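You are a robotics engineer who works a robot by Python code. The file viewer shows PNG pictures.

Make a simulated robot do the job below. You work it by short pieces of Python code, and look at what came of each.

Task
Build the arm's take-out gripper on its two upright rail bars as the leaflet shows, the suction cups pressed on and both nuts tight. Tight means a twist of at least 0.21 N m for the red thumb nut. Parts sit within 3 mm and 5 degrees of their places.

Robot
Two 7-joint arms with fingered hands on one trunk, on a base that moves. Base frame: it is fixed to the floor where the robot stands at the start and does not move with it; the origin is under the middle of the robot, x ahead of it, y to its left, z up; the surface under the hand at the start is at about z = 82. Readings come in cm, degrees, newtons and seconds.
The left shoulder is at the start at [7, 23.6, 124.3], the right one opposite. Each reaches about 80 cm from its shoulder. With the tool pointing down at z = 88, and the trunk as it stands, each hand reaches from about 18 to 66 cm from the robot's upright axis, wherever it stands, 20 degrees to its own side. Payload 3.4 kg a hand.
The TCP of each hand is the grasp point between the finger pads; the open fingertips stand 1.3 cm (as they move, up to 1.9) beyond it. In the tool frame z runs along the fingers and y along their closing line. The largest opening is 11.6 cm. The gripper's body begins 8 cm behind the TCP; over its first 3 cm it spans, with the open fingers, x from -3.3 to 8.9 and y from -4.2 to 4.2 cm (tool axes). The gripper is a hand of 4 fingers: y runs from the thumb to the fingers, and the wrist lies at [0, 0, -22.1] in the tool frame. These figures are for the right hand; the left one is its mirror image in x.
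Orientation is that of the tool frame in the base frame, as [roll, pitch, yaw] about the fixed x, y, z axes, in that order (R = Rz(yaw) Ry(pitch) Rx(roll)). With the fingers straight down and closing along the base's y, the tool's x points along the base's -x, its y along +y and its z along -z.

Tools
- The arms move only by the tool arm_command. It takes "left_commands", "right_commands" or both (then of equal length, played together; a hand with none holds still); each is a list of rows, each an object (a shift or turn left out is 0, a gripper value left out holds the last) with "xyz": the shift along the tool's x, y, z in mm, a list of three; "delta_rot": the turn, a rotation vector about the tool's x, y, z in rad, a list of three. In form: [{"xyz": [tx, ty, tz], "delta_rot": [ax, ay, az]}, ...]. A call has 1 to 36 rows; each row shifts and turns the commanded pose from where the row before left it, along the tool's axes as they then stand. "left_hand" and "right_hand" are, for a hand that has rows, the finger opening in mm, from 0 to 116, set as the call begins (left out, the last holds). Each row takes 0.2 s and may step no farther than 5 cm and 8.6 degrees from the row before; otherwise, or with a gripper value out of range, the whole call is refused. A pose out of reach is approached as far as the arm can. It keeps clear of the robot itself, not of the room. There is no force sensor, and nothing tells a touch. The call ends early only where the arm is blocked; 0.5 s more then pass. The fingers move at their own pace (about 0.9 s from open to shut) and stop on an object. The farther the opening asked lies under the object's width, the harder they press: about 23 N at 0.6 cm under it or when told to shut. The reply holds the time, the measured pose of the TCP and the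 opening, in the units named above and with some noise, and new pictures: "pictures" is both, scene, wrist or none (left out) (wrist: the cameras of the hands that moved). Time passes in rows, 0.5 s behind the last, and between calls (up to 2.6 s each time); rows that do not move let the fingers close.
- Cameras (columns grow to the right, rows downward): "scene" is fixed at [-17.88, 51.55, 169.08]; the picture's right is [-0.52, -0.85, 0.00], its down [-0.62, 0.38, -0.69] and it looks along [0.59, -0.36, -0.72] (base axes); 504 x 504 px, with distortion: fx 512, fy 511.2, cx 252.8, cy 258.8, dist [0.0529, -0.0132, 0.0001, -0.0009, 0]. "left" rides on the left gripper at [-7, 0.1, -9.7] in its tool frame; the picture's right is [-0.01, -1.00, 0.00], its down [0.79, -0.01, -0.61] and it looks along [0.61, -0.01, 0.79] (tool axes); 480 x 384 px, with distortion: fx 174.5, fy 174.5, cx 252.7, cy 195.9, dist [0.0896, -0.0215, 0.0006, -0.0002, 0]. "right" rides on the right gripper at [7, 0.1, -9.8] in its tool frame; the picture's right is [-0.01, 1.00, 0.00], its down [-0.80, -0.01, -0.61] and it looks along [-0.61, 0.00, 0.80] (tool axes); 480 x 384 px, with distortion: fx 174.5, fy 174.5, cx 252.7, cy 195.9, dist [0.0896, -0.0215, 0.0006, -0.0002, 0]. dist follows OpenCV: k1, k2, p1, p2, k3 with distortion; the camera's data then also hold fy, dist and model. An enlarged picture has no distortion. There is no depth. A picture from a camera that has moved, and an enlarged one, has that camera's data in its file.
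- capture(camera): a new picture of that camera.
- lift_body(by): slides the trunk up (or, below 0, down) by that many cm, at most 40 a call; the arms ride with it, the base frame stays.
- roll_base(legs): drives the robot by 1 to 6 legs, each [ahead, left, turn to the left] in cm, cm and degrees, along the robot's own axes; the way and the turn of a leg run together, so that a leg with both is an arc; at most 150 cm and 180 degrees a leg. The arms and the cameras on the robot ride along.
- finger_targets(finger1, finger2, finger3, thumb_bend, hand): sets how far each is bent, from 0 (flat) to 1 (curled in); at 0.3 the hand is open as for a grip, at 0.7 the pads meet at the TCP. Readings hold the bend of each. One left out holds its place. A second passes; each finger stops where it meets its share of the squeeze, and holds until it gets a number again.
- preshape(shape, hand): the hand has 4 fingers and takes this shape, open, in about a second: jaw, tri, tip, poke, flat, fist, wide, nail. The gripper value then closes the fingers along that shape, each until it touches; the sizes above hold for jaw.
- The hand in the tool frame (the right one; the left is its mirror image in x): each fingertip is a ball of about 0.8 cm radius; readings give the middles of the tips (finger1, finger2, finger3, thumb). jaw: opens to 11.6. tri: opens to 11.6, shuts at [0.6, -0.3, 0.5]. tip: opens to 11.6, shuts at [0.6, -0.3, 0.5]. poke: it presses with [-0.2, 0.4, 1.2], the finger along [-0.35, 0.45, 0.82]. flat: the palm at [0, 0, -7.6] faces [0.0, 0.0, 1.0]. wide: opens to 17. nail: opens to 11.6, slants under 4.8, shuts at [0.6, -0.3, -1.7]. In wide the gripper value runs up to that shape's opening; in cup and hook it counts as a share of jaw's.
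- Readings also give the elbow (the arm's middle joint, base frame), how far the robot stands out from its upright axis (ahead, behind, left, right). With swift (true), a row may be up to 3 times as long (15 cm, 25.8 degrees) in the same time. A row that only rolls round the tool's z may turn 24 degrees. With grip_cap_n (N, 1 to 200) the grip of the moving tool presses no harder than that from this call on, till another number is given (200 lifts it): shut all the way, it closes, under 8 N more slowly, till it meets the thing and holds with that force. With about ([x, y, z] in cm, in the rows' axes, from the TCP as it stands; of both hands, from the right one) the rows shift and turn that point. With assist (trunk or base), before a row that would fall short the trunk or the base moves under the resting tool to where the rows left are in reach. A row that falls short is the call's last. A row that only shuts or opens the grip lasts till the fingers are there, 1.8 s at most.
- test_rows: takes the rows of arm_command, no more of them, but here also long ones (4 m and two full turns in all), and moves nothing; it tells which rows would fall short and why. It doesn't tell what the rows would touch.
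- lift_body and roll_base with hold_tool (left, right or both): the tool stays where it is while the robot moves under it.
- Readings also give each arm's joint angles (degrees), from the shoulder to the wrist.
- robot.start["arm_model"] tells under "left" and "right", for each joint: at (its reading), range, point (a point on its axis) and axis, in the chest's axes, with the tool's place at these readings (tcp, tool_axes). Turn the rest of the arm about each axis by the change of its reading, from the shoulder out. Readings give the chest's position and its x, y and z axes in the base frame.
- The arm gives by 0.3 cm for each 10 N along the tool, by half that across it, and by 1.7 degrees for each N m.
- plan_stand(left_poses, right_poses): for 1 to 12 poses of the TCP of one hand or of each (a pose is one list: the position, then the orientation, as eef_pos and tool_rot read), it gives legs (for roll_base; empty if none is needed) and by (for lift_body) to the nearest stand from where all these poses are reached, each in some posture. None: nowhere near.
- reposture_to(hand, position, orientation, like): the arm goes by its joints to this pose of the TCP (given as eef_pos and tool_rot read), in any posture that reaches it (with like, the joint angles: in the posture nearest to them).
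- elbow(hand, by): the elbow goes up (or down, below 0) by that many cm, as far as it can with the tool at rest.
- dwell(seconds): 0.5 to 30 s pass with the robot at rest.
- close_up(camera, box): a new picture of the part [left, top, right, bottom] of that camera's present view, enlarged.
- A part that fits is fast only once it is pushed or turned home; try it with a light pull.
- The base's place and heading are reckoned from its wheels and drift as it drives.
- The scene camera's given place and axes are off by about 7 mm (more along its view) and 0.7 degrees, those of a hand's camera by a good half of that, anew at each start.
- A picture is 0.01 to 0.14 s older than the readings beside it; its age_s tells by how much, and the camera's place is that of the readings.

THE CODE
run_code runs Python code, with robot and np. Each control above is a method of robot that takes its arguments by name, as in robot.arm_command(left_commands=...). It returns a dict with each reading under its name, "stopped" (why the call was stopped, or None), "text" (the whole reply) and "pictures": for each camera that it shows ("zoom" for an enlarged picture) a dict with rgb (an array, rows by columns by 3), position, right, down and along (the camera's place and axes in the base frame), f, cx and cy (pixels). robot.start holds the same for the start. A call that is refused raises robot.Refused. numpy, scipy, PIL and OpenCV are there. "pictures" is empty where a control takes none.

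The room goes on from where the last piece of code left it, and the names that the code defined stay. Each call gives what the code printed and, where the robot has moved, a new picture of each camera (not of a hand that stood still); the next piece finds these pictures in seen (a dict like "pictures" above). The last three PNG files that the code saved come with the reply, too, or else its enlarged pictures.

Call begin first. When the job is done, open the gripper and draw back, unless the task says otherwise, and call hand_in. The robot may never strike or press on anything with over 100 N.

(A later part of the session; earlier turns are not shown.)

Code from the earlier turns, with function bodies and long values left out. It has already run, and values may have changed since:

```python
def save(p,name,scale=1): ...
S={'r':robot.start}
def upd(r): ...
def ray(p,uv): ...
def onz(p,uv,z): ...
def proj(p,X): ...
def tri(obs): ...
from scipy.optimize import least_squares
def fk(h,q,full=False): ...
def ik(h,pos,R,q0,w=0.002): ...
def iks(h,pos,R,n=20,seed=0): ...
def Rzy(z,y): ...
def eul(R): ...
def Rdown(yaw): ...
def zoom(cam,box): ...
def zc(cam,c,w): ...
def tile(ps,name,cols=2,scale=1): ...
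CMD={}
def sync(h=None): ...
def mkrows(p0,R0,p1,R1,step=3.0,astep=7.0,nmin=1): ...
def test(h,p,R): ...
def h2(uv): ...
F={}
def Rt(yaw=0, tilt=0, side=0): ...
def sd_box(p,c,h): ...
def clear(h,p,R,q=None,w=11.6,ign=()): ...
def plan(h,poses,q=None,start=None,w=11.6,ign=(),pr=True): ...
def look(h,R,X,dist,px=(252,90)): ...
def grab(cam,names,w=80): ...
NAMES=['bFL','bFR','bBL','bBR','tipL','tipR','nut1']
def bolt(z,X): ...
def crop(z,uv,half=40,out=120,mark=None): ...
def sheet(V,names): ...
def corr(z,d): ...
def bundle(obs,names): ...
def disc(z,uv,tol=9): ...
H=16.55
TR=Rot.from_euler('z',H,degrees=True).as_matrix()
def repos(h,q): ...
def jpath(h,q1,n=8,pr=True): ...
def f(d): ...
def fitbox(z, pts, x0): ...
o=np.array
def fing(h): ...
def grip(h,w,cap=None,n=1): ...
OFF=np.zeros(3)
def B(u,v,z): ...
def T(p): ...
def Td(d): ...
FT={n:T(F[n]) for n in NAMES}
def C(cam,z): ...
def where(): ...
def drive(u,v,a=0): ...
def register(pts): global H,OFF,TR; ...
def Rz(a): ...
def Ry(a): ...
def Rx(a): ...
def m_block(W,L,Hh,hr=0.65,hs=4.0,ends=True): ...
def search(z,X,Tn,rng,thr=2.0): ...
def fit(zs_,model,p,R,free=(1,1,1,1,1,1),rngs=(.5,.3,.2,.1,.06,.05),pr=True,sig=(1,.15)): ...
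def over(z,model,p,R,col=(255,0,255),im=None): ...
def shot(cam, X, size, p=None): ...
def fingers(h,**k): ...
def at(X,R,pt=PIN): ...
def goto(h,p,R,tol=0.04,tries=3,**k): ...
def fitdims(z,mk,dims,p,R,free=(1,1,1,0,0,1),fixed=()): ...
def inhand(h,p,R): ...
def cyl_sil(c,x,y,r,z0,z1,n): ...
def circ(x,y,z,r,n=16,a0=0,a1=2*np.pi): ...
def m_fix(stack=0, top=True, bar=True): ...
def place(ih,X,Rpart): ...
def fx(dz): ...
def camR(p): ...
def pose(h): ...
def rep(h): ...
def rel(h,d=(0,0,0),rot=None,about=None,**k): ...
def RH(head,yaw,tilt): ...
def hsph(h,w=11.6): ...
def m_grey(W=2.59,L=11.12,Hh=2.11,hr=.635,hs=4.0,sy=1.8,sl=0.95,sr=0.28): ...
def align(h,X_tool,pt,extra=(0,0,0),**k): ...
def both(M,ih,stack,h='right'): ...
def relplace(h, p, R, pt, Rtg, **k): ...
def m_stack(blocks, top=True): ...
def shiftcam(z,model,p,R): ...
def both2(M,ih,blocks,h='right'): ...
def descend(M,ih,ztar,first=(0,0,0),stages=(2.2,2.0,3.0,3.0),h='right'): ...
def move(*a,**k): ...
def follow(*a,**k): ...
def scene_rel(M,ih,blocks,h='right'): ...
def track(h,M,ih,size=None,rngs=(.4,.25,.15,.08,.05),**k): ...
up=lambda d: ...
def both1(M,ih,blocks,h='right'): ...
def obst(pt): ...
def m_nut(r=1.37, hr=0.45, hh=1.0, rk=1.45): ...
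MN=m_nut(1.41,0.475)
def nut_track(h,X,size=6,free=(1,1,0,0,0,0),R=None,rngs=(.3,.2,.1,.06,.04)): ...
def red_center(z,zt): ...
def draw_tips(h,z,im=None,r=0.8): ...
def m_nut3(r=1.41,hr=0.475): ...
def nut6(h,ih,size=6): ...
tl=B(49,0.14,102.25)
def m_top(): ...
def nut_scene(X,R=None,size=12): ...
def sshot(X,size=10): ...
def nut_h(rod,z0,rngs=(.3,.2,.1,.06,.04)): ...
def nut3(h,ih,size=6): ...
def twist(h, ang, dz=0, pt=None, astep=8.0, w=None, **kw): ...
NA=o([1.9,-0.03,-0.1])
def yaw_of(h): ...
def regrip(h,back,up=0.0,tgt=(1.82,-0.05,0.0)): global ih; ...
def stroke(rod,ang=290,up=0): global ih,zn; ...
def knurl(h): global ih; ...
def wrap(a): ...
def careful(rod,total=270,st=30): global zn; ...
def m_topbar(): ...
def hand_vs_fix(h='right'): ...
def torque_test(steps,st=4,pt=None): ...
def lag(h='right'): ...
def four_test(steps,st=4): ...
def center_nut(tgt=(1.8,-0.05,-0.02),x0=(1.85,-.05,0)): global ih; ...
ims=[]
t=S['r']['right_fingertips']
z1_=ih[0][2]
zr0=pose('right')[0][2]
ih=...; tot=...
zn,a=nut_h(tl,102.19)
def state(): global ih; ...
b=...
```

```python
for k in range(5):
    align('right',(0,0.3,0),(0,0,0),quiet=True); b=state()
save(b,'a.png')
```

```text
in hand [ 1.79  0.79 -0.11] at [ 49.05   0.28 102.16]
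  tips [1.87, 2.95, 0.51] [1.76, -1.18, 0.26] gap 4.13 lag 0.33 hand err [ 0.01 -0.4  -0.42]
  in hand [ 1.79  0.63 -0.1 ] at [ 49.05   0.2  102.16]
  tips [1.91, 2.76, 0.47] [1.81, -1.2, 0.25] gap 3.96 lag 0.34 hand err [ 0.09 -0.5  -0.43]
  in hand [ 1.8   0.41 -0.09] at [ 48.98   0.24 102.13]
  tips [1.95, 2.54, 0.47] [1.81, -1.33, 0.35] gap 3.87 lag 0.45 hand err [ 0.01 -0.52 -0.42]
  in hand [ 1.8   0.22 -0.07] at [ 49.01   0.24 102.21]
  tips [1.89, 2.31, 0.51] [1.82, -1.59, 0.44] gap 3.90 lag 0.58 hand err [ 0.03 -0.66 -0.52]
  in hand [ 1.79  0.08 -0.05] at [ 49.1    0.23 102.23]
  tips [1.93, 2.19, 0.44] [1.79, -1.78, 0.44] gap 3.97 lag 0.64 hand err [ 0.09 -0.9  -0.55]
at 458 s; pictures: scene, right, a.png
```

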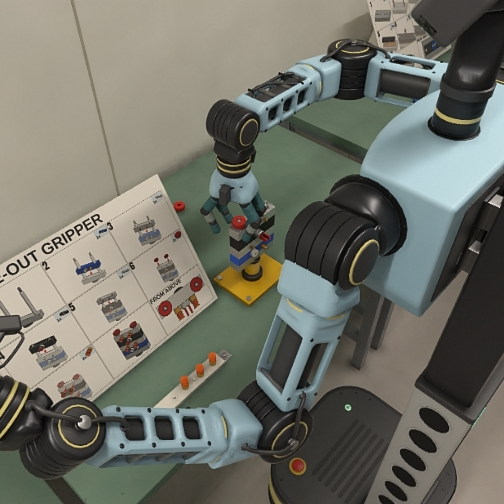

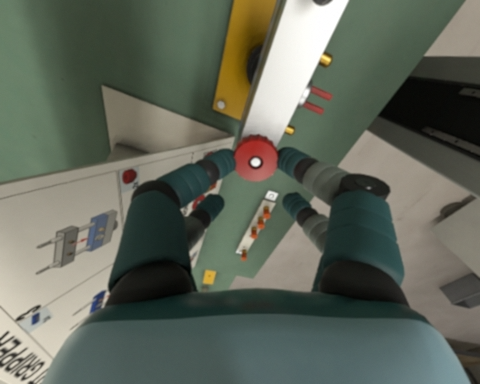

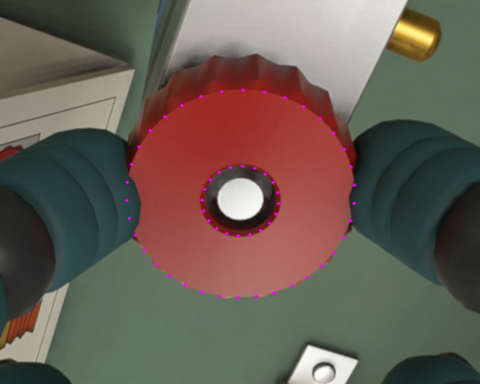

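```python
knurl('right')
for k in range(6):
    twist('right',4,0,pt=o([1.9,0.6,0])); b=state(); w,hh,z=knurl('right')
    if abs(ih[0][0]-1.8)>0.35 or ih[0][2]>0.25: break
save(z,'a.png')
```

```text
knurl world 19.2 hand 11.7 amp 0.032
right at [ 48.48   1.91 102.28] err [0.69 0.23 0.65] [ 0.1  -0.26  0.89] q [  88.   -5.  -88.   88.   88.  -92. -106.]
  in hand [ 1.78  0.06 -0.04] at [ 48.96   0.19 102.32]
  tips [1.93, 2.19, 0.44] [1.66, -1.8, 0.32] gap 3.99 lag 0.86 hand err [-0.   -0.72 -0.65]
  knurl world 18.9 hand 15.1 amp 0.031
right at [ 48.64   1.9  102.1 ] err [0.71 0.23 0.48] [ 0.14 -0.64  1.33] q [  88.   -5.  -88.   88.   87.  -92. -102.]
  in hand [ 1.79  0.05 -0.06] at [ 49.04   0.15 102.17]
  tips [1.93, 2.19, 0.44] [1.78, -1.82, 0.48] gap 4.01 lag 1.28 hand err [-0.03 -0.76 -0.47]
  knurl world 18.6 hand 18.4 amp 0.032
right at [ 48.79   2.13 102.22] err [0.73 0.47 0.59] [ 0.09 -0.34  1.15] q [ 88.  -5. -88.  87.  87. -92. -99.]
  in hand [ 1.89  0.06 -0.04] at [ 49.06   0.26 102.26]
  tips [1.93, 2.19, 0.44] [1.7, -1.78, 0.44] gap 3.97 lag 1.04 hand err [-0.34 -0.8  -0.59]
  knurl world 18.5 hand 2.5 amp 0.032
right at [ 48.83   1.81 102.12] err [0.63 0.18 0.49] [ 0.16 -0.25  0.8 ] q [ 88.  -5. -88.  87.  87. -92. -95.]
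  in hand [ 1.6   0.06 -0.07] at [ 48.98   0.17 102.16]
  tips [1.93, 2.19, 0.44] [1.78, -1.82, 0.44] gap 4.01 lag 0.62 hand err [-0.07 -0.7  -0.46]
  knurl world 18.8 hand 7.3 amp 0.031
right at [ 49.05   1.84 102.28] err [0.71 0.24 0.65] [ 0.03 -0.48  0.73] q [ 88.  -5. -88.  86.  87. -92. -91.]
  in hand [ 1.59  0.06 -0.07] at [ 49.03   0.25 102.35]
  tips [1.93, 2.19, 0.44] [1.78, -1.82, 0.44] gap 4.01 lag 0.67 hand err [-0.22 -0.72 -0.64]
  knurl world 19.0 hand 11.4 amp 0.033
right at [ 49.11   1.79 102.09] err [0.64 0.24 0.47] [-0.1  -0.33  0.82] q [ 88.  -5. -87.  86.  87. -92. -87.]
  in hand [ 1.51  0.05 -0.09] at [ 48.99   0.29 102.2 ]
  tips [1.88, 2.1, 0.36] [1.71, -1.82, 0.45] gap 3.92 lag 0.76 hand err [-0.26 -0.63 -0.47]
  knurl world 18.8 hand 15.1 amp 0.031
at 465 s; pictures: scene, right, a.png
```

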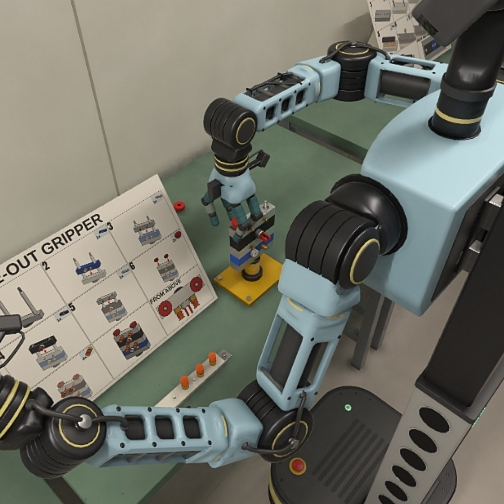

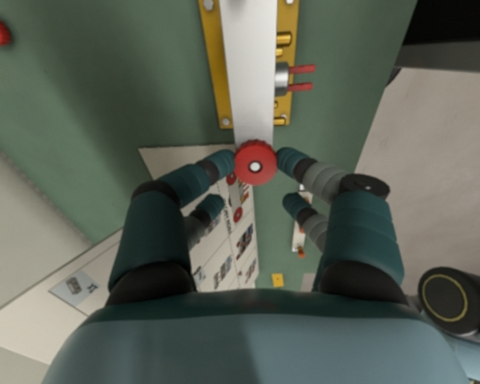

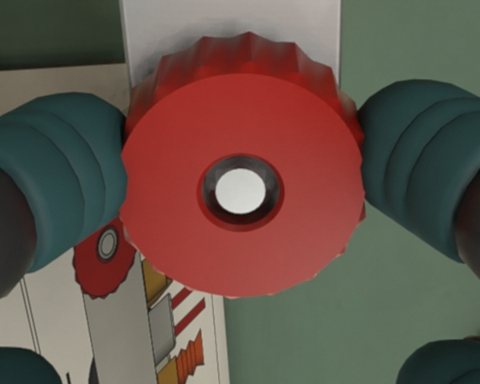

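```python
align('right',(0,-0.6,0),(0,0,0),quiet=True)
upd(robot.preshape(shape='jaw',hand='right')); grip('right',55)
rel('right',(0,0,9),step=2)
zn,a=nut_h(tl,102.19); sync()
path=[(B(48,-10,113),Rt(30,0)),(B(50,-18,114),Rt(0,0))]; plan('right',path,w=5); follow('right',path)
drive(22,-3,-0.3)
pn=B(78.8,-9.0,83.6)
print(T(S['r']['left_elbow']),T(pose('left')[0]),T(pose('right')[0]))
path=[at(B(70,-12,106),Rt(0,0),NA),at(pn+[0,0,8],Rt(15,0),NA),at(pn,Rt(15,0),NA)]; plan('right',path,w=5,ign=('table',))
save(a,'a.png')
```

```text
jaw w 5.41 bend [0.51, 0.51, 0.51, 0.51] [[1.95, 3.55, 0.55], [-1.84, 3.49, 0.44], [-1.89, -3.46, 0.49], [1.73, -3.54, 0.42]]
right at [ 49.28   1.58 111.09] err [0.21 0.05 0.46] [-0.03  0.03  0.36] q [  96.   -6.  -80.   82.   95. -100.  -88.]
  nut top z 102.18 side -0.01
[ 48. -10. 113.] err 0.00 (np.float64(8.3), 'fixture') [  97.   18.  -77.  107.  101. -102.  -29.] elbow [ 46. -40. 128.]
[ 50. -18. 114.] err 0.00 (np.float64(10.1), 'fixture') [  98.   34.  -77.  113.  104. -103.   -9.] elbow [ 43. -47. 128.]
right at [ 50.11 -17.67 113.99] err [ 0.11  0.33 -0.01] [-0.22  0.1   0.  ] q [ 102.   33.  -81.  113.  106. -101.   -9.]
at [22.19 -3.06 -0.51] []
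[ 26.86  33.38 100.04] [ 50.86  65.67 131.62] [ 59.55 -10.89 113.82]
[ 71.9  -11.97 105.9 ] err 0.00 (np.float64(13.5), 'fixture') [ 94.  26. -89.  86.  94. -93. -31.] elbow [ 54. -37. 126.]
[80.63 -8.48 91.5 ] err 0.00 (np.float64(14.8), 'leaflet') [ 80.   0. -95.  38.  88. -79. -67.] elbow [ 55. -24. 119.]
[80.63 -8.48 83.5 ] err 0.38 (np.float64(9.4), 'fixture') [ 71. -13. -95.  11.  87. -71. -80.] elbow [ 53. -18. 115.]
at 476 s; pictures: scene, right, left, a.png
```

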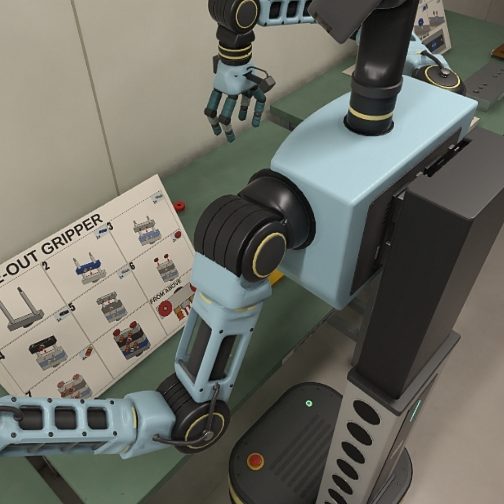

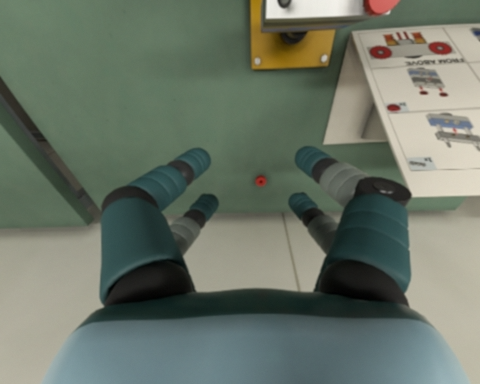

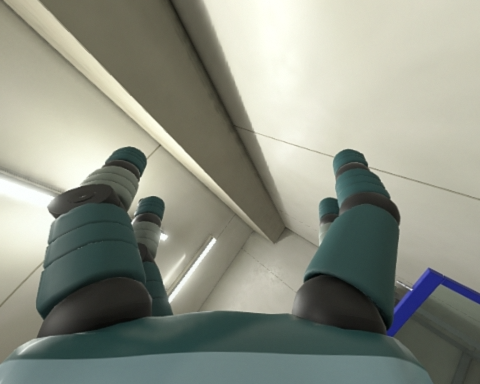

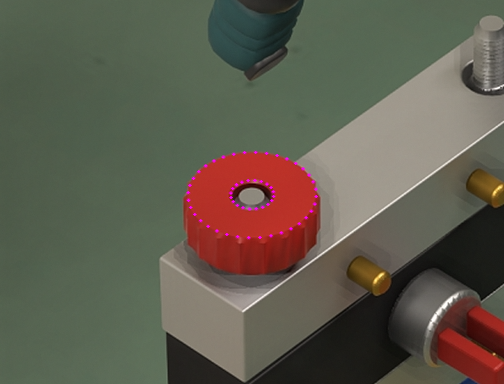

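```python
Rn2=Rt(-130,0)
path=[at(B(68,-14,108),Rt(-60,0),NA),at(B(76,-10,98),Rn2,NA),at(pn+[0,0,5],Rn2,NA)]; plan('right',path+[at(pn,Rn2,NA)],w=5,ign=('table',))
follow('right',path,w=50)
pn=red_center(shot('right',pn,12),83.6+OFF[2]); print(T(pn))
ih,pn,_,i1=nut_track('right',pn,size=7)
ih,pn,_,i1=nut_track('right',pn,size=7,free=(1,1,1,0,0,0))
align('right',ih[0],(1.8,-0.05,1.5),step=1)
ih,b=nut3('right',(o([1.8,-.05,1.5]),ih[1]))
tile([i1,b],'a.png')
```

```text
[ 68.98 -15.63 107.9 ] err 0.00 (np.float64(13.4), 'fixture') [ 98.  36. -90.  97.  97. -94.  31.] elbow [ 52. -41. 128.]
[ 74.8  -11.47  97.9 ] err 0.00 (np.float64(13.8), 'leaflet') [ 89.  21. -96.  76.  91. -83.  94.] elbow [ 55. -34. 123.]
[ 77.6  -10.47  88.5 ] err 0.00 (np.float64(15.3), 'leaflet') [ 79.  11. -99.  56.  88. -75.  86.] elbow [ 55. -29. 119.]
[ 77.6  -10.47  83.5 ] err 0.00 (np.float64(14.0), 'fixture') [  74.    7. -101.   47.   86.  -70.   82.] elbow [ 55. -28. 116.]
right at [ 78.01 -10.58  88.83] err [ 0.41 -0.11  0.33] [ 0.15 -0.18 -0.03] q [ 79.  12. -97.  57.  86. -76.  86.]
[78.79 -8.83 83.6 ]
fit [78.76 -8.87 83.6 ] rpy [0. 0. 0.] med res 0.012 inl 0.93 59
  in hand [ 1.77 -0.53  5.23]
fit [78.78 -8.85 83.71] rpy [0. 0. 0.] med res 0.007 inl 0.95 60
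  in hand [ 1.8  -0.53  5.12]
right at [ 77.46 -10.29  85.04] err [ 0.23 -0.13  0.17] [ 0.24 -0.13 -0.07] q [  76.   10. -100.   53.   86.  -71.   86.]
  in hand [ 1.87 -0.03  1.52] at [78.65 -8.83 83.53]
at 482 s; pictures: scene, right, a.png
```

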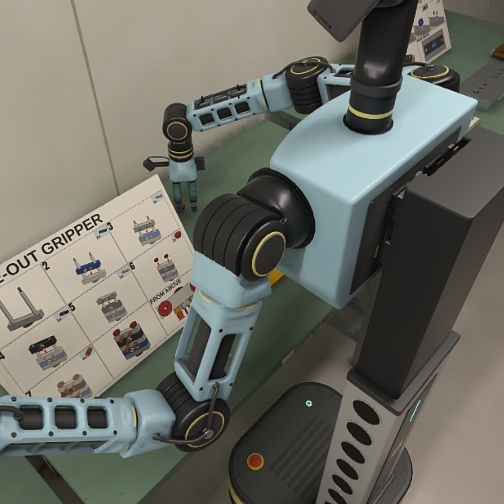

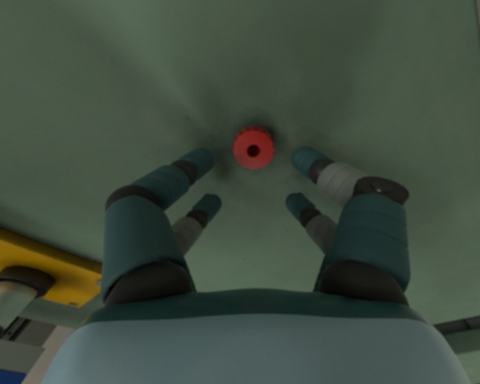

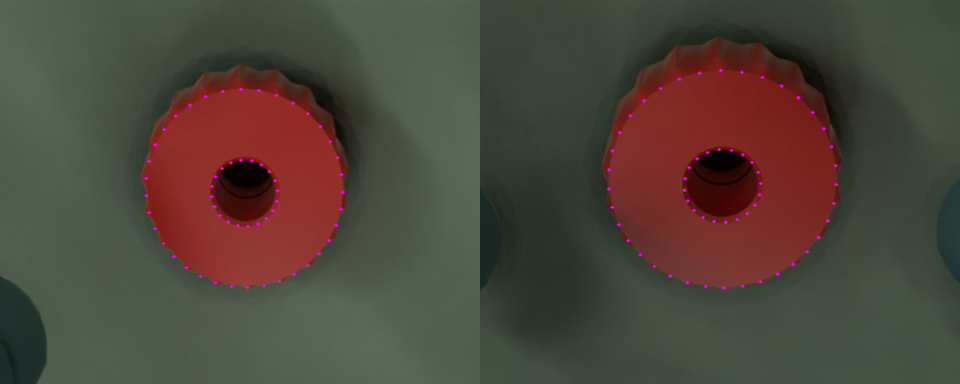

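```python
tg=o([1.83,-0.05,-0.03])
align('right',ih[0],tg,step=0.5); ih,b=nut3('right',(tg,ih[1]))
if np.abs(ih[0]-tg).max()>0.09: align('right',ih[0],tg,step=0.5); ih,b=nut3('right',(tg,ih[1]))
assert np.abs(ih[0]-tg).max()<0.2
grip('right',34); grip('right',0,cap=10); grip('right',0,cap=200,n=4)
ih,i1=nut3('right',ih)
rel('right',(0,0,3),step=0.6); ih,i2=nut3('right',ih); fing('right')
assert np.abs(ih[0]-tg).max()<0.3
follow('right',[at(B(76,-11,98),Rn2,NA),at(B(66,-14,110),Rt(-40,0),NA),at(B(60,-13,111),Rt(40,0),NA)])
drive(12,-10,-0.3)
ih,i3=nut3('right',ih)
tile([i1,i2,i3],'a.png',3)
```

```text
right at [ 77.4  -10.12  83.61] err [0.13 0.02 0.29] [ 0.12 -0.29 -0.11] q [  74.    8. -100.   50.   85.  -70.   84.]
  in hand [ 1.78  0.08 -0.06] at [78.61 -8.81 83.68]
right at [ 77.51 -10.21  83.62] err [0.16 0.05 0.28] [ 0.25 -0.23 -0.03] q [  74.    8. -100.   50.   85.  -70.   84.]
  in hand [ 1.83 -0.02 -0.05] at [78.67 -8.79 83.68]
jaw w 3.51 bend [0.57, 0.59, 0.59, 0.58] [[1.85, 2.68, 0.54], [-1.9, 2.48, 0.4], [-1.87, -2.46, 0.4], [1.79, -2.71, 0.49]]
jaw w 2.17 bend [0.6, 0.66, 0.66, 0.61] [[1.93, 2.3, 0.51], [-1.96, 1.34, 0.49], [-1.89, -1.42, 0.41], [1.76, -2.22, 0.49]]
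jaw w 1.94 bend [0.61, 0.72, 0.72, 0.62] [[1.9, 2.07, 0.44], [-1.87, 0.64, 0.23], [-1.88, -0.48, 0.13], [1.86, -1.92, 0.41]]
  in hand [ 1.92  0.01 -0.15] at [78.76 -8.77 83.78]
right at [ 77.34 -10.38  86.63] err [-0.01 -0.12  0.29] [ 0.18 -0.3  -0.21] q [ 77.  11. -99.  56.  85. -73.  87.]
  in hand [ 1.91  0.02 -0.1 ] at [78.59 -8.93 86.74]
jaw w 1.88 bend [0.61, 0.72, 0.72, 0.62] [[1.9, 2.07, 0.44], [-1.87, 0.64, 0.23], [-1.89, -0.6, 0.23], [1.86, -1.92, 0.41]]
right at [ 61.57 -11.64 110.92] err [0.13 0.11 0.02] [ 0.07 -0.39 -0.03] q [ 99.  35. -82. 112. 101. -99. -52.]
at [ 11.99 -10.4   -0.21] []
  in hand [ 1.94 -0.06 -0.13] at [ 50.37 -19.8  110.96]
at 498 s; pictures: scene, right, left, a.png
```

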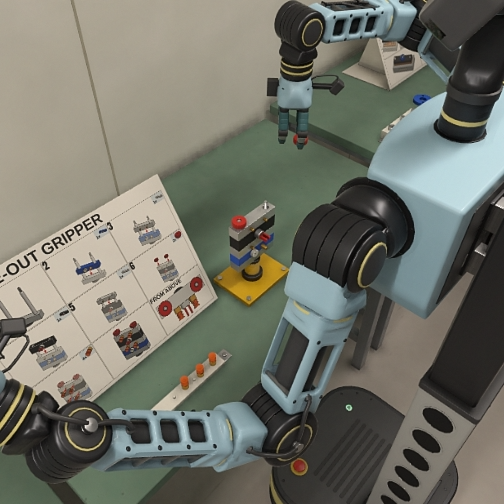

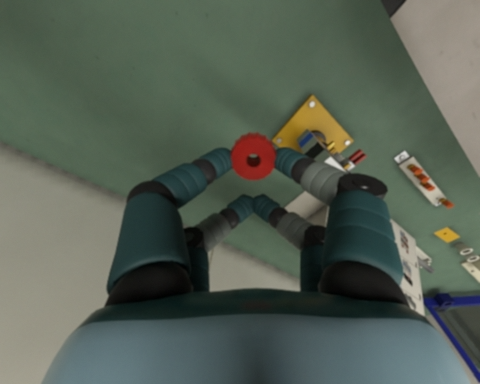

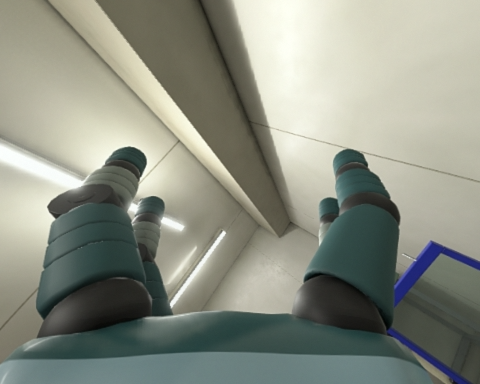

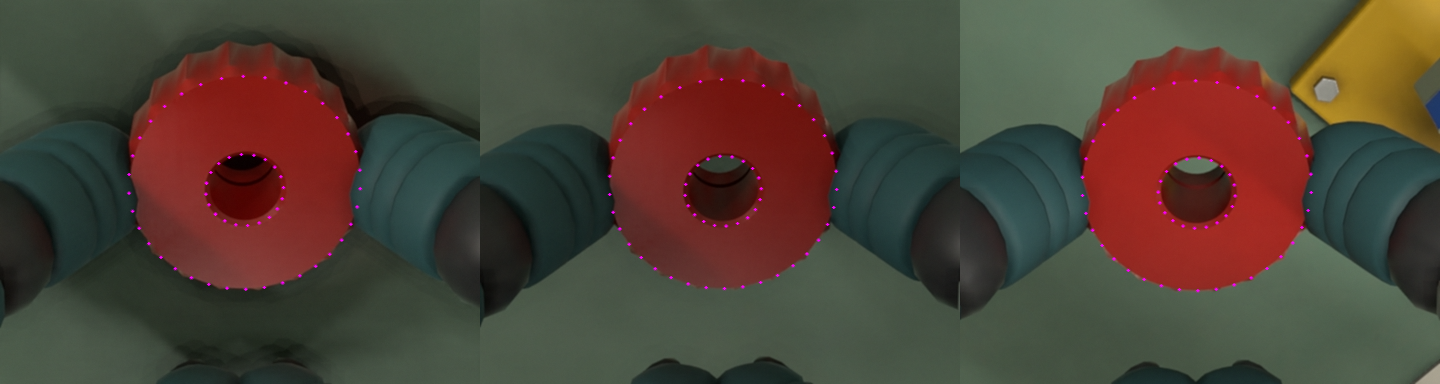

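```python
def rereg(h,views):
    # shift the table frame so that bolts and tips seen now match the model
    global OFF,H,TR
    def f(x):
        r=[]
        for z,n,c in views:
            X=Rz(H+x[0])@(FT[n]-o([49,-3.86,0]))+B(49,-3.86,0)+x[1:]
            r+=list((proj(z,X)[0]-c)/z['f']*((X-z['position'])@z['along']))
        return np.r_[r,x[0]*0.05,x[3]*0.3]
    s=least_squares(f,np.zeros(4),loss='soft_l1',f_scale=.05); c=B(49,-3.86,0)+s.x[1:]
    H+=s.x[0];TR=Rz(H);OFF=c-TR@o([49,-3.86,0])
    for n in FT: F[n]=B(*FT[n])
    print('rereg',s.x,'rms %.3f'%s.fun.std(),len(views))
def boltviews(h):
    out=[]; p=C(h,robot.capture(camera=h)['pictures'][h])
    for n in NAMES[:4]:
        if (F[n]-p['position'])@p['along']<3: continue
        uv=proj(p,F[n])[0]
        if 8<uv[0]<472 and 8<uv[1]<376:
            z=C(h,zc(h,uv,90)); c=bolt(z,F[n])
            if c is not None: out.append((z,n,c))
    return out
V=[]
for yaw,dz in((0,8),(70,7.5),(140,6.5)):
    follow('right',[at(B(49,-7.86,102.25+dz),Rt(yaw,0),NA)]); V+=boltviews('right')
rereg('right',V); tl=B(49,0.14,102.25); tr_=B(49,-7.86,102.25)
ih,i3=nut3('right',ih); ph,Rh=pose('right'); pn=ph+Rh@ih[0]
def m_stud(c): return cyl_sil(c,0,0,0.38,-1.5,-.35,7)+circ(0,0,0,.285,20)
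za=shot('right',tr_,9); ps,_=fit([za],m_stud,tr_,TR.copy(),free=(1,1,0,0,0,0),rngs=(.3,.2,.1,.06,.04))
print('nut rel stud',Td(pn-ps))
zs=sshot(tr_+[0,0,3],14)
tile([over(za,m_stud,ps,TR),over(zs,m_stud,tr_,TR,im=over(zs,MN,pn,TR,(0,255,0)))],'a.png',2,1.6)
```

```text
right at [ 50.74  -8.04 110.31] err [-0.16 -0.21  0.16] [-0.12 -0.02  0.02] q [101.  14. -86.  99. 102. -95.  -4.]
right at [ 49.52  -6.07 109.67] err [-0.11 -0.    0.02] [-0.06 -0.07  0.09] q [ 96.  10. -82.  98.  98. -98. -71.]
right at [ 47.48  -6.77 108.92] err [-0.04 -0.11  0.27] [ 0.08 -0.38  0.04] q [  94.   12.  -81.  104.   96.  -99. -137.]
rereg [ 0.04  0.02 -0.01 -0.03] rms 0.021 7
  in hand [ 1.94 -0.05 -0.14] at [ 48.98  -7.96 109.09]
fit [ 49.01  -7.84 102.25] rpy [0. 0. 0.] med res 0.007 inl 0.93 40
nut rel stud [-0.03 -0.12  6.84]
at 505 s; pictures: scene, right, a.png
```

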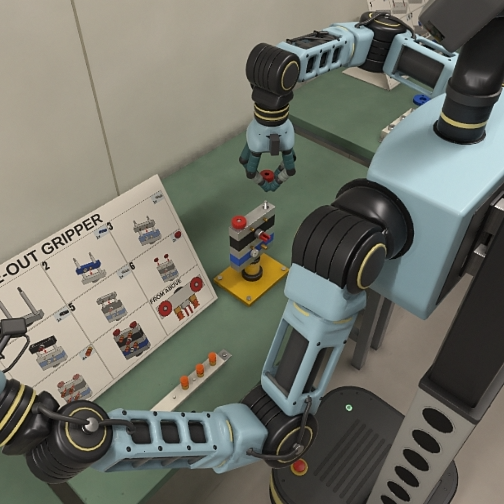

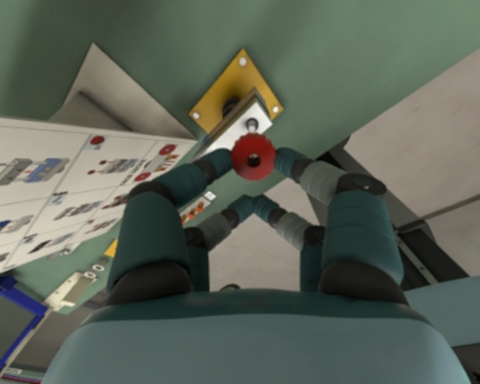

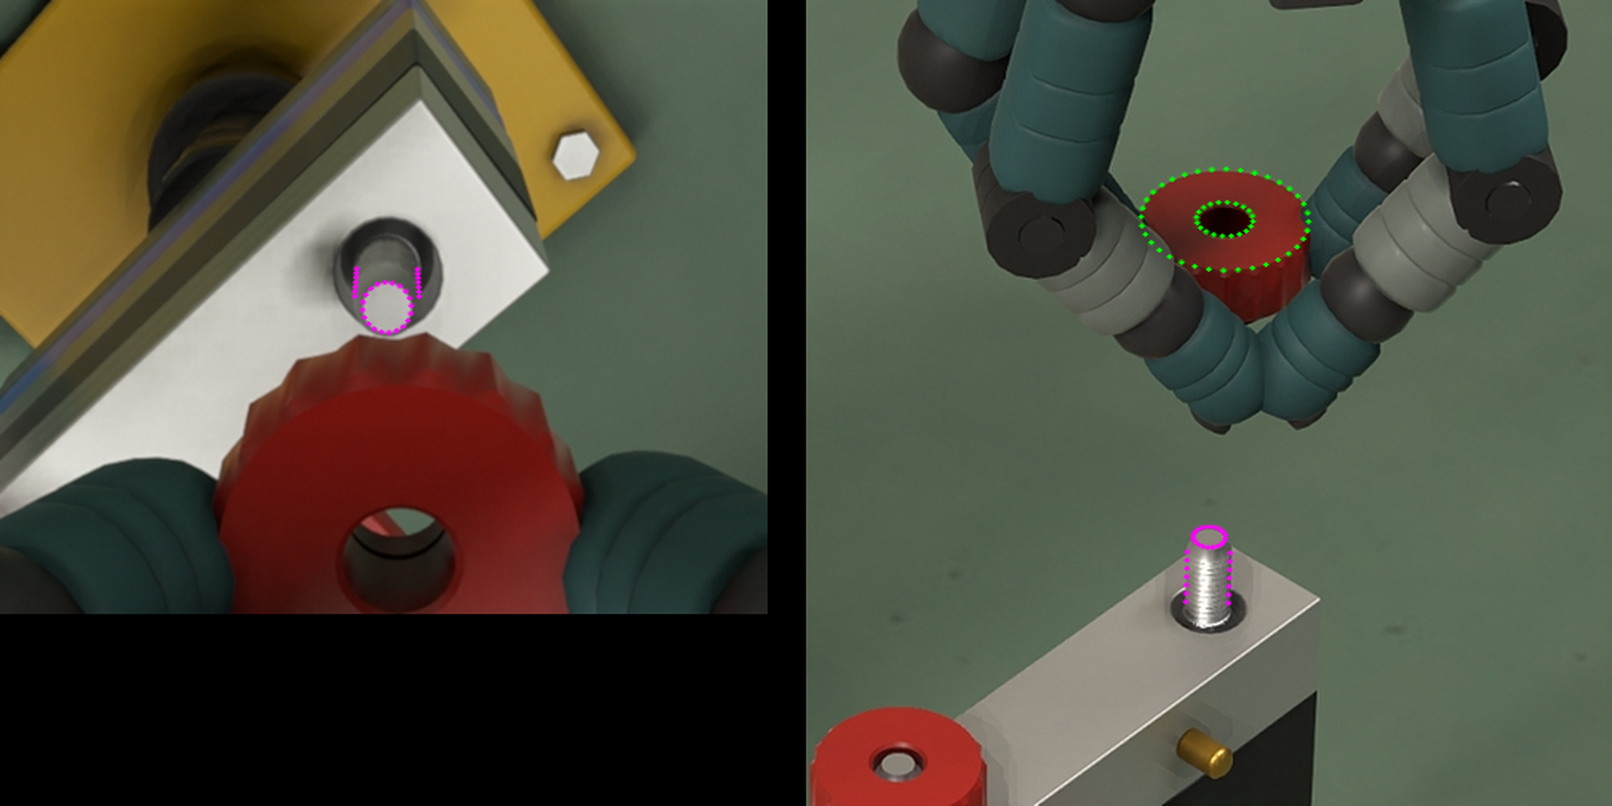

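```python
rel('right',(0.03,0.12,-4.9),step=0.9)
zn,a=nut_h(tr_,104.2); ih,b=nut3('right',ih); ims=[]
for s in(0.5,0.45,0.3,0.2,0.2,0.2):
    rel('right',(0,0,-s),step=0.17,quiet=True)
    z2,a=nut_h(tr_,max(zn-s,102.68),rngs=(.4,.25,.1,.06,.04)); ih,b=nut3('right',ih); d=zn-z2; zn=z2
    if d<s-0.12: break
tile([b,a],'a.png',2,1.3)
```

```text
right at [ 47.31  -6.54 103.88] err [-0.23 -0.02  0.1 ] [ 0.01 -0.38 -0.02] q [  90.   12.  -86.  106.   91.  -93. -136.]
  nut top z 103.96 side 0.05
  in hand [ 1.95 -0.11 -0.14] at [ 48.88  -7.72 104.03]
  nut top z 103.59 side -0.08
  in hand [ 1.93 -0.11 -0.11] at [ 49.14  -7.74 103.62]
at 508 s; pictures: scene, right, a.png
```

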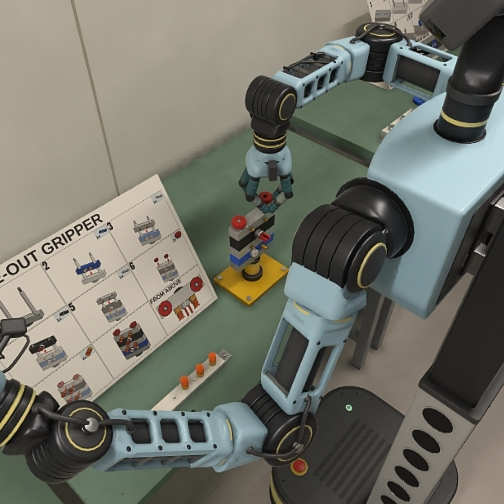

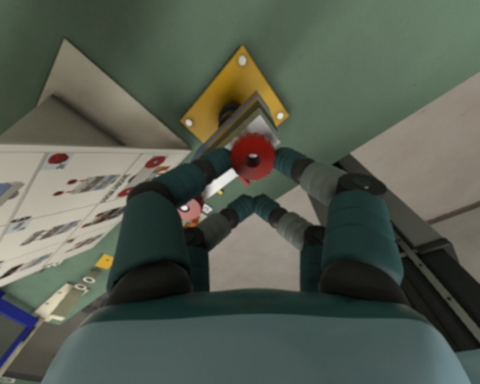

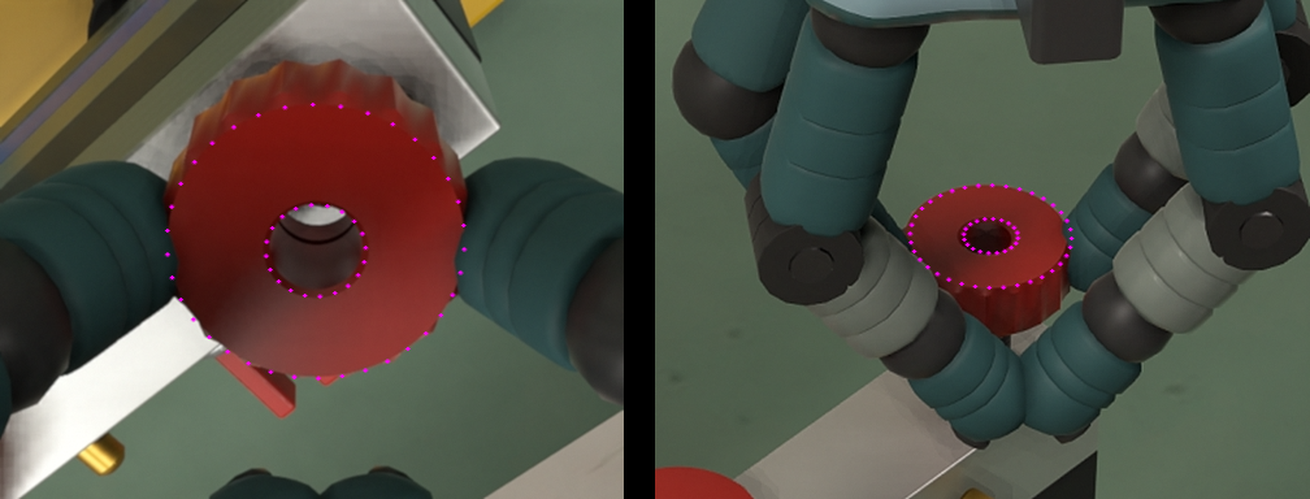

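```python
for s in(0.45,0.35,0.2,0.2):
    rel('right',(0,0,-s),step=0.17,quiet=True)
    z2,a=nut_h(tr_,max(zn-s,102.68),rngs=(.4,.25,.1,.06,.04)); ih,b=nut3('right',ih); d=zn-z2; zn=z2
    if d<0.08 or (zn<102.72 and d<s-0.1): break
tile([b,a],'a.png',2,1.3)
```

```text
nut top z 103.12 side 0.01
  in hand [ 1.95 -0.1  -0.14] at [ 48.98  -8.   103.03]
  nut top z 102.71 side 0.01
  in hand [ 1.91 -0.09 -0.07] at [ 48.99  -7.83 102.73]
  nut top z 102.71 side 0.01
  in hand [ 1.92 -0.03 -0.16] at [ 48.92  -7.85 102.7 ]
at 510 s; pictures: scene, right, a.png
```

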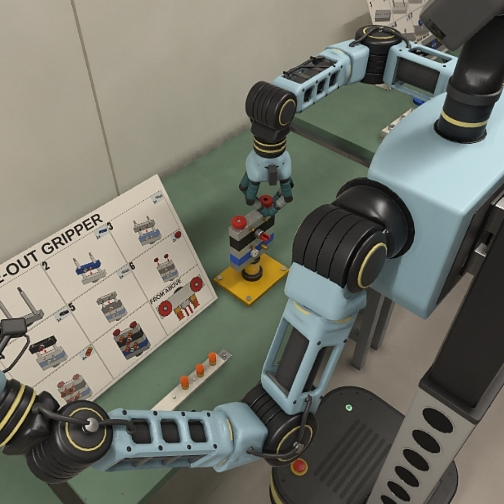

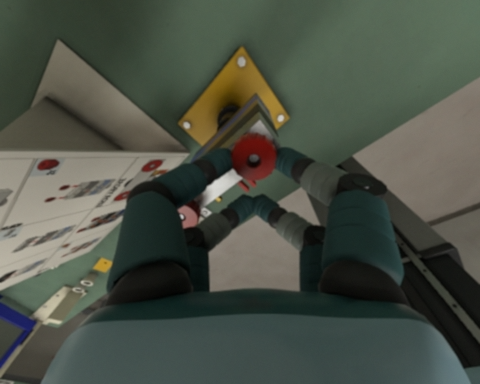

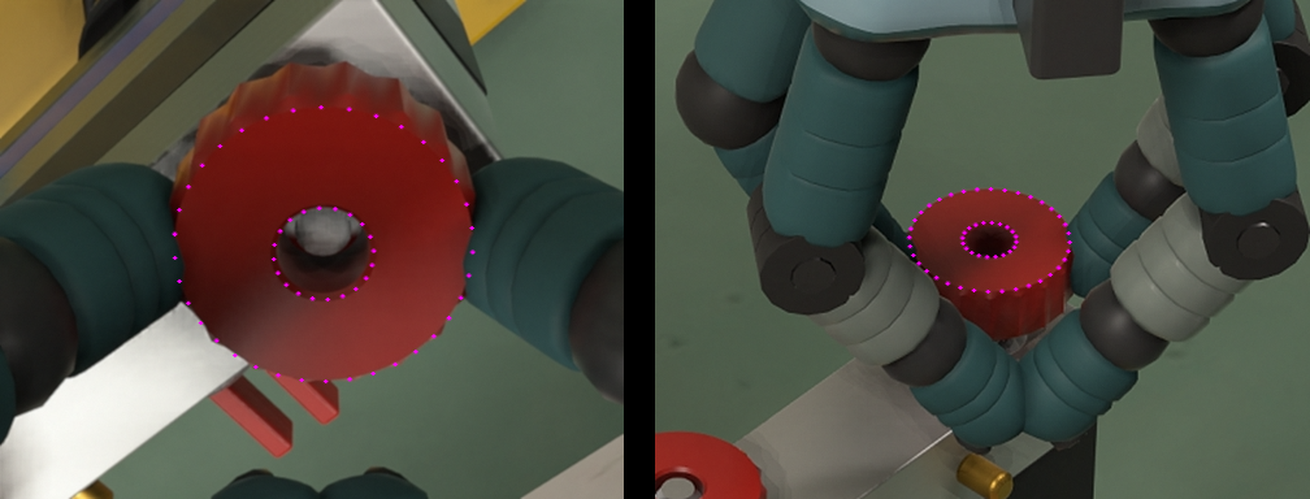

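```python
twist('right',290,-0.09); ih,b=nut3('right',ih); z2,a=nut_h(tr_,zn-0.1,rngs=(.12,.1,.06,.04,.04)); print('ADV %.3f'%(zn-z2)); adv=zn-z2; zn=z2
assert adv>0.05
def regrip(h,back,up=0.0,tgt=(1.82,-0.05,0.0)):
    global ih
    grip(h,43); twist(h,-back,up); b=center_nut(tgt); grip(h,0,n=4); return b
ims=[b,a]+stroke(tr_,up=0.25)+stroke(tr_)+stroke(tr_)
tile(ims[-4:],'a.png',2,1.1)
```

```text
right at [ 47.28  -8.81 102.27] err [-0.1  -0.11  0.08] [-0.08 -0.18  0.03] q [ 87.  16. -86. 110.  88. -94. 153.]
  in hand [ 1.87 -0.02 -0.24] at [ 48.88  -7.85 102.51]
  nut top z 102.62 side 0.02
ADV 0.098
jaw w 4.27 bend [0.54, 0.56, 0.56, 0.55] [[1.92, 3.11, 0.38], [-1.92, 2.78, 0.51], [-1.91, -2.79, 0.38], [1.77, -3.08, 0.54]]
right at [ 47.32  -6.66 102.74] err [-0.22 -0.14  0.3 ] [-0.14  0.01 -0.1 ] q [  89.   12.  -87.  106.   90.  -93. -137.]
  in hand [ 2.   -0.12  0.13] at [ 48.92  -7.86 102.62]
  in hand [ 1.78  0.01 -0.02] at [ 49.    -7.8  102.64]
jaw w 1.95 bend [0.61, 0.73, 0.71, 0.61] [[1.89, 2.1, 0.43], [-1.93, 0.35, 0.28], [-1.82, -0.75, 0.37], [1.93, -1.8, 0.33]]
right at [ 47.44  -8.96 102.46] err [-0.12 -0.2   0.25] [0.22 0.1  0.16] q [ 87.  17. -86. 110.  89. -94. 152.]
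  in hand [ 1.79 -0.13 -0.06] at [ 48.93  -7.95 102.52]
  nut top z 102.52 side 0.02
ADV 0.094
jaw w 4.35 bend [0.55, 0.56, 0.56, 0.55] [[1.83, 3.0, 0.46], [-1.87, 2.93, 0.41], [-1.87, -2.92, 0.52], [1.79, -3.06, 0.34]]
right at [ 47.52  -6.7  102.55] err [-0.2  -0.12  0.34] [0.16 0.11 0.15] q [  88.   12.  -87.  105.   89.  -93. -138.]
  in hand [1.78 0.07 0.01] at [ 49.02  -7.8  102.45]
  in hand [ 1.81 -0.08 -0.03] at [ 48.95  -7.81 102.44]
jaw w 1.79 bend [0.62, 0.71, 0.72, 0.6] [[1.85, 1.99, 0.49], [-1.96, 0.58, 0.35], [-1.92, -0.47, 0.35], [1.79, -2.0, 0.42]]
right at [ 47.31  -8.94 102.42] err [-0.15 -0.11  0.32] [-0.04 -0.01 -0.07] q [ 87.  17. -86. 110.  89. -94. 152.]
  in hand [ 1.83 -0.18  0.01] at [ 48.8   -7.87 102.4 ]
  nut top z 102.41 side 0.02
ADV 0.113
jaw w 4.31 bend [0.55, 0.55, 0.55, 0.55] [[1.84, 2.92, 0.52], [-1.81, 2.91, 0.53], [-1.91, -2.9, 0.44], [1.96, -2.97, 0.34]]
right at [ 47.65  -6.73 102.6 ] err [ 0.04 -0.08  0.5 ] [0.08 0.16 0.19] q [  88.   12.  -87.  105.   89.  -93. -138.]
  in hand [ 1.7  -0.    0.12] at [ 48.97  -7.81 102.46]
  in hand [ 1.82 -0.03 -0.02] at [ 48.99  -7.8  102.47]
jaw w 1.77 bend [0.62, 0.72, 0.72, 0.61] [[1.79, 2.0, 0.44], [-1.92, 0.53, 0.29], [-1.92, -0.42, 0.3], [1.85, -1.86, 0.4]]
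right at [ 47.37  -8.82 102.33] err [ 0.04 -0.03  0.46] [-0.28  0.    0.2 ] q [ 86.  17. -85. 110.  88. -95. 152.]
  in hand [ 1.82 -0.07 -0.01] at [ 48.92  -7.84 102.34]
  nut top z 102.32 side 0.03
ADV 0.088
at 586 s; pictures: scene, right, a.png
```

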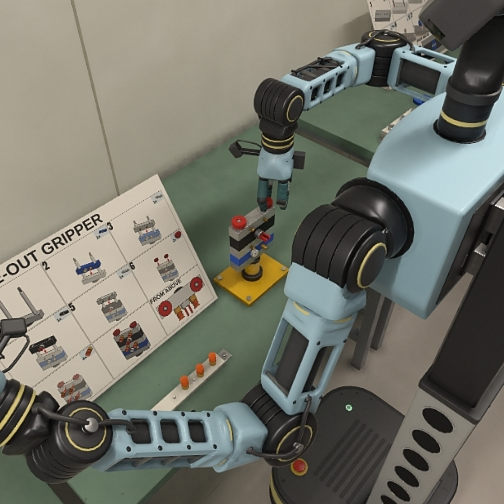

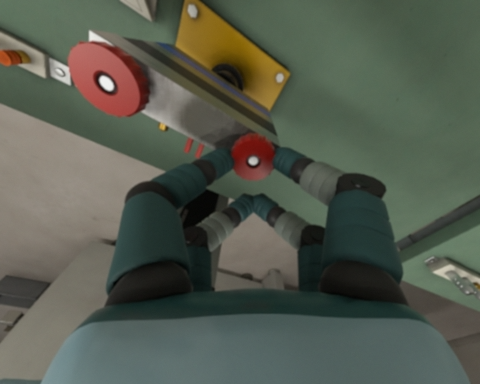

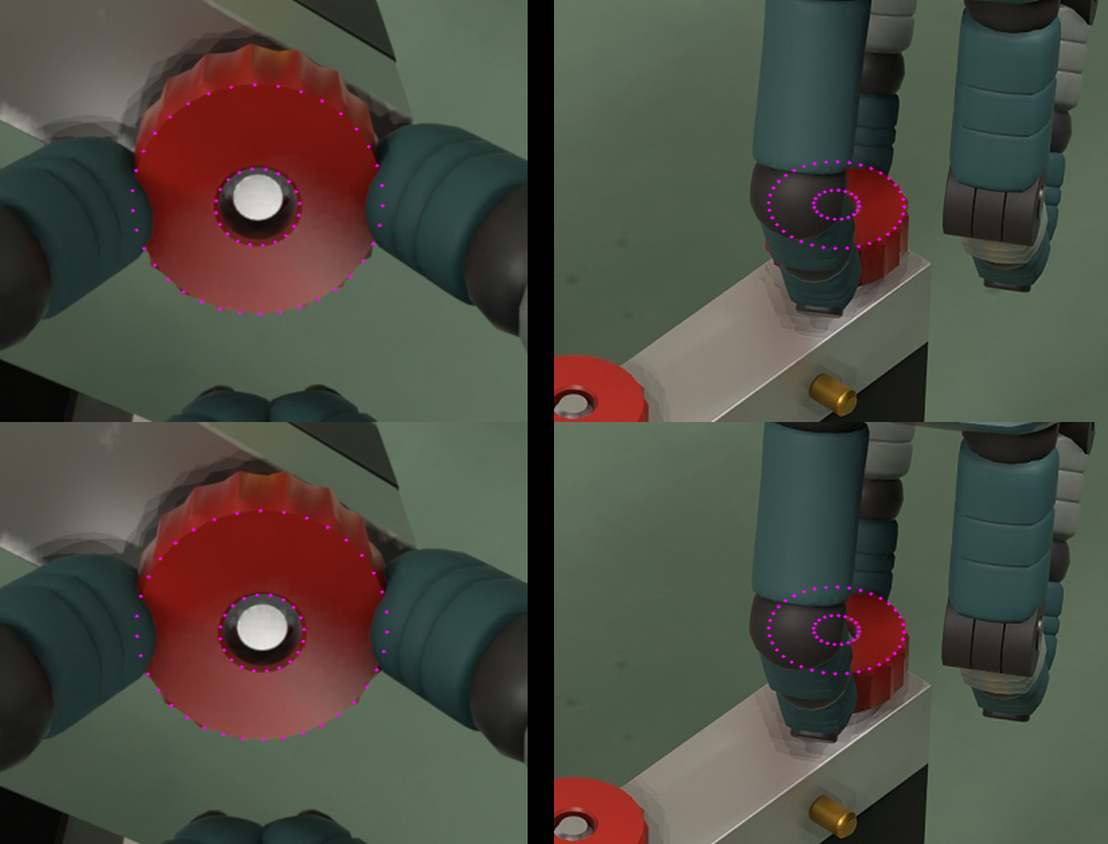

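```python
regrip('right',290); twist('right',230,-0.08); ih,b=nut3('right',ih); zn,a=nut_h(tr_,zn-0.08,rngs=(.12,.1,.06,.04,.04))
regrip('right',230)
import io,contextlib
def quietly(f,*a,**k):
    with contextlib.redirect_stdout(io.StringIO()): return f(*a,**k)
def ramp(nmax,st=8,pt=None):
    global ih
    w0,h0,z=quietly(knurl,'right'); nut=0; bad=0; print('start lag %.2f'%lag())
    for k in range(1,nmax+1):
        quietly(twist,'right',st,-0.125*st/360,pt=pt); upd(robot.dwell(seconds=0.5))
        ih,b=quietly(nut3,'right',ih); w1,h1,z=quietly(knurl,'right'); adv=st-((h1-h0+6)%20-6); nut+=adv; h0=h1
        print('hand %d nut %.1f (+%.1f) lag %.2f in hand %s world %.1f'%(k*st,nut,adv,lag(),ih[0],w1))
        bad=bad+1 if adv<st*0.3 else 0
        if bad>=2 or abs(ih[0][0]-1.8)>0.3: break
    return z
save(ramp(24),'a.png')
```

```text
jaw w 4.29 bend [0.55, 0.56, 0.56, 0.55] [[1.81, 3.0, 0.51], [-1.9, 2.89, 0.41], [-1.89, -2.82, 0.41], [1.89, -3.04, 0.47]]
right at [ 47.56  -6.85 102.41] err [ 0.07 -0.24  0.53] [-0.03  0.04  0.07] q [  88.   12.  -87.  106.   89.  -93. -137.]
  in hand [ 1.77 -0.15  0.13] at [ 49.01  -7.87 102.29]
  in hand [ 1.79 -0.09 -0.04] at [ 48.93  -7.81 102.36]
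jaw w 1.78 bend [0.62, 0.71, 0.72, 0.6] [[1.87, 1.99, 0.51], [-1.91, 0.64, 0.38], [-1.96, -0.39, 0.45], [1.92, -1.84, 0.34]]
right at [ 49.2   -9.88 102.17] err [ 0.18 -0.27  0.51] [-0.19  0.03  0.07] q [ 87.  18. -86. 108.  88. -94.  89.]
  in hand [ 1.8  -0.21 -0.02] at [ 48.98  -8.08 102.18]
  nut top z 102.24 side 0.01
jaw w 4.34 bend [0.55, 0.56, 0.55, 0.55] [[1.93, 3.02, 0.45], [-1.85, 2.92, 0.4], [-1.84, -2.9, 0.47], [1.82, -3.01, 0.44]]
right at [ 47.76  -6.58 102.28] err [ 0.24 -0.07  0.63] [ 0.2  -0.06  0.2 ] q [  88.   12.  -87.  105.   88.  -93. -138.]
  in hand [1.74 0.15 0.03] at [ 48.98  -7.81 102.23]
  in hand [ 1.87 -0.07  0.1 ] at [ 49.06  -7.78 102.23]
  in hand [ 1.76 -0.03  0.08] at [ 48.92  -7.84 102.18]
jaw w 1.78 bend [0.61, 0.7, 0.72, 0.61] [[1.9, 2.08, 0.51], [-1.88, 0.81, 0.36], [-1.88, -0.52, 0.42], [1.86, -2.12, 0.39]]
start lag 0.17
hand 8 nut 7.4 (+7.4) lag 0.43 in hand [ 1.77 -0.03 -0.03] world 8.5
hand 16 nut 14.9 (+7.6) lag 0.34 in hand [ 1.78 -0.06 -0.05] world 0.9
hand 24 nut 22.5 (+7.6) lag 0.21 in hand [ 1.77 -0.05 -0.01] world 13.2
hand 32 nut 30.4 (+7.9) lag 0.09 in hand [ 1.79 -0.04 -0.02] world 5.2
hand 40 nut 36.1 (+5.7) lag 0.27 in hand [ 1.81 -0.07 -0.02] world 19.6
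hand 48 nut 43.6 (+7.5) lag 0.11 in hand [ 1.79 -0.07 -0.02] world 12.0
hand 56 nut 52.7 (+9.2) lag 0.29 in hand [ 1.8  -0.08 -0.04] world 3.0
hand 64 nut 62.0 (+9.3) lag 0.48 in hand [ 1.8  -0.08 -0.05] world 13.9
hand 72 nut 68.9 (+6.8) lag 0.50 in hand [ 1.81 -0.1  -0.03] world 7.1
hand 80 nut 76.1 (+7.3) lag 0.56 in hand [ 1.82 -0.13 -0.02] world 19.9
hand 88 nut 83.7 (+7.6) lag 0.59 in hand [ 1.82 -0.12  0.01] world 12.4
hand 96 nut 90.7 (+7.0) lag 0.93 in hand [ 1.83 -0.13 -0.04] world 5.7
hand 104 nut 98.2 (+7.5) lag 0.69 in hand [ 1.8  -0.13 -0.03] world 18.0
hand 112 nut 105.5 (+7.3) lag 0.66 in hand [ 1.8  -0.12 -0.01] world 10.6
hand 120 nut 109.5 (+4.0) lag 0.17 in hand [ 2.07 -0.12 -0.01] world 6.1
hand 128 nut 110.0 (+0.5) lag 0.57 in hand [ 2.04 -0.12 -0.05] world 6.0
hand 136 nut 109.9 (+-0.1) lag 0.84 in hand [ 1.89 -0.17 -0.05] world 6.4
at 642 s; pictures: scene, right, a.png
```

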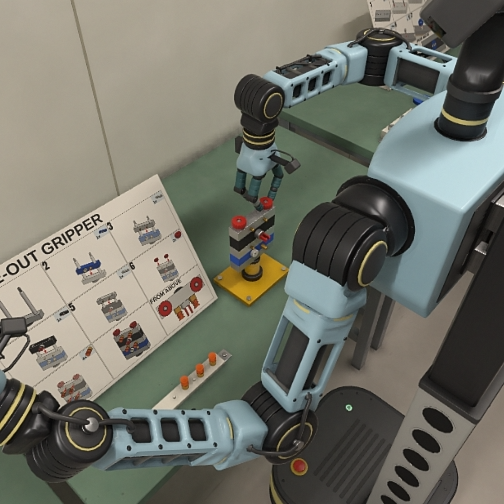

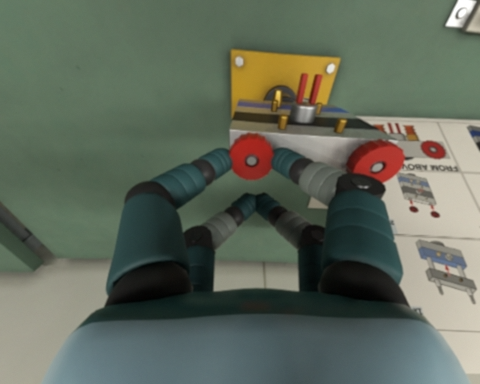

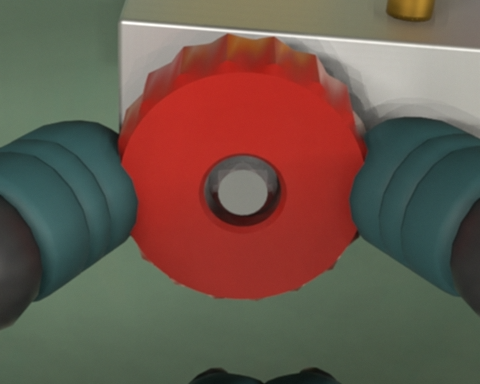

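```python
def fresh(back,ang,ztop=-0.1,side=0,st=8,xcomp=0):
    global ih
    quietly(grip,'right',43); quietly(twist,'right',-back); quietly(center_nut,(1.8,-0.05,ztop)); w0,_,_=quietly(knurl,'right'); l0=lag()
    quietly(grip,'right',0,n=6)
    if side:
        quietly(align,'right',(0,side,0),(0,0,0)); upd(robot.dwell(seconds=0.5)); ih,b=quietly(nut3,'right',ih); t=S['r']['right_fingertips']; print(' loaded: in hand',ih[0],t[0],t[3],'lag %.2f'%(lag()-l0))
    pt=o([1.9,(ih[0][1]+0.05-side)+xcomp,0])
    for k in range(int(ang/st)):
        quietly(twist,'right',st,0,pt=pt); ih,b=quietly(nut3,'right',ih); w,_,z=quietly(knurl,'right')
        print('  lag %.2f in hand %s nut moved %.1f'%(lag()-l0,ih[0],-wrap(w-w0)))
        if abs(ih[0][0]-1.8)>0.35: break
    quietly(grip,'right',46)
    if side: quietly(align,'right',(0,-side,0),(0,0,0))
    quietly(center_nut,(1.8,-0.05,0)); w1,_,z=quietly(knurl,'right'); print('phase %.1f -> %.1f'%(w0,w1)); return z
z=fresh(60,16); z=fresh(25,18,st=6); save(z,'a.png')
```

```text
lag 0.87 in hand [ 1.75 -0.11 -0.17] nut moved 1.1
  lag 0.79 in hand [ 1.77 -0.13 -0.08] nut moved 6.7
phase 6.9 -> 1.1
  lag 0.17 in hand [ 1.81 -0.09 -0.15] nut moved 1.9
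  lag 0.42 in hand [ 1.87 -0.06 -0.14] nut moved 1.0
  lag 0.51 in hand [ 1.81 -0.04 -0.12] nut moved 1.1
phase 1.8 -> 1.1
at 669 s; pictures: scene, right, a.png
```

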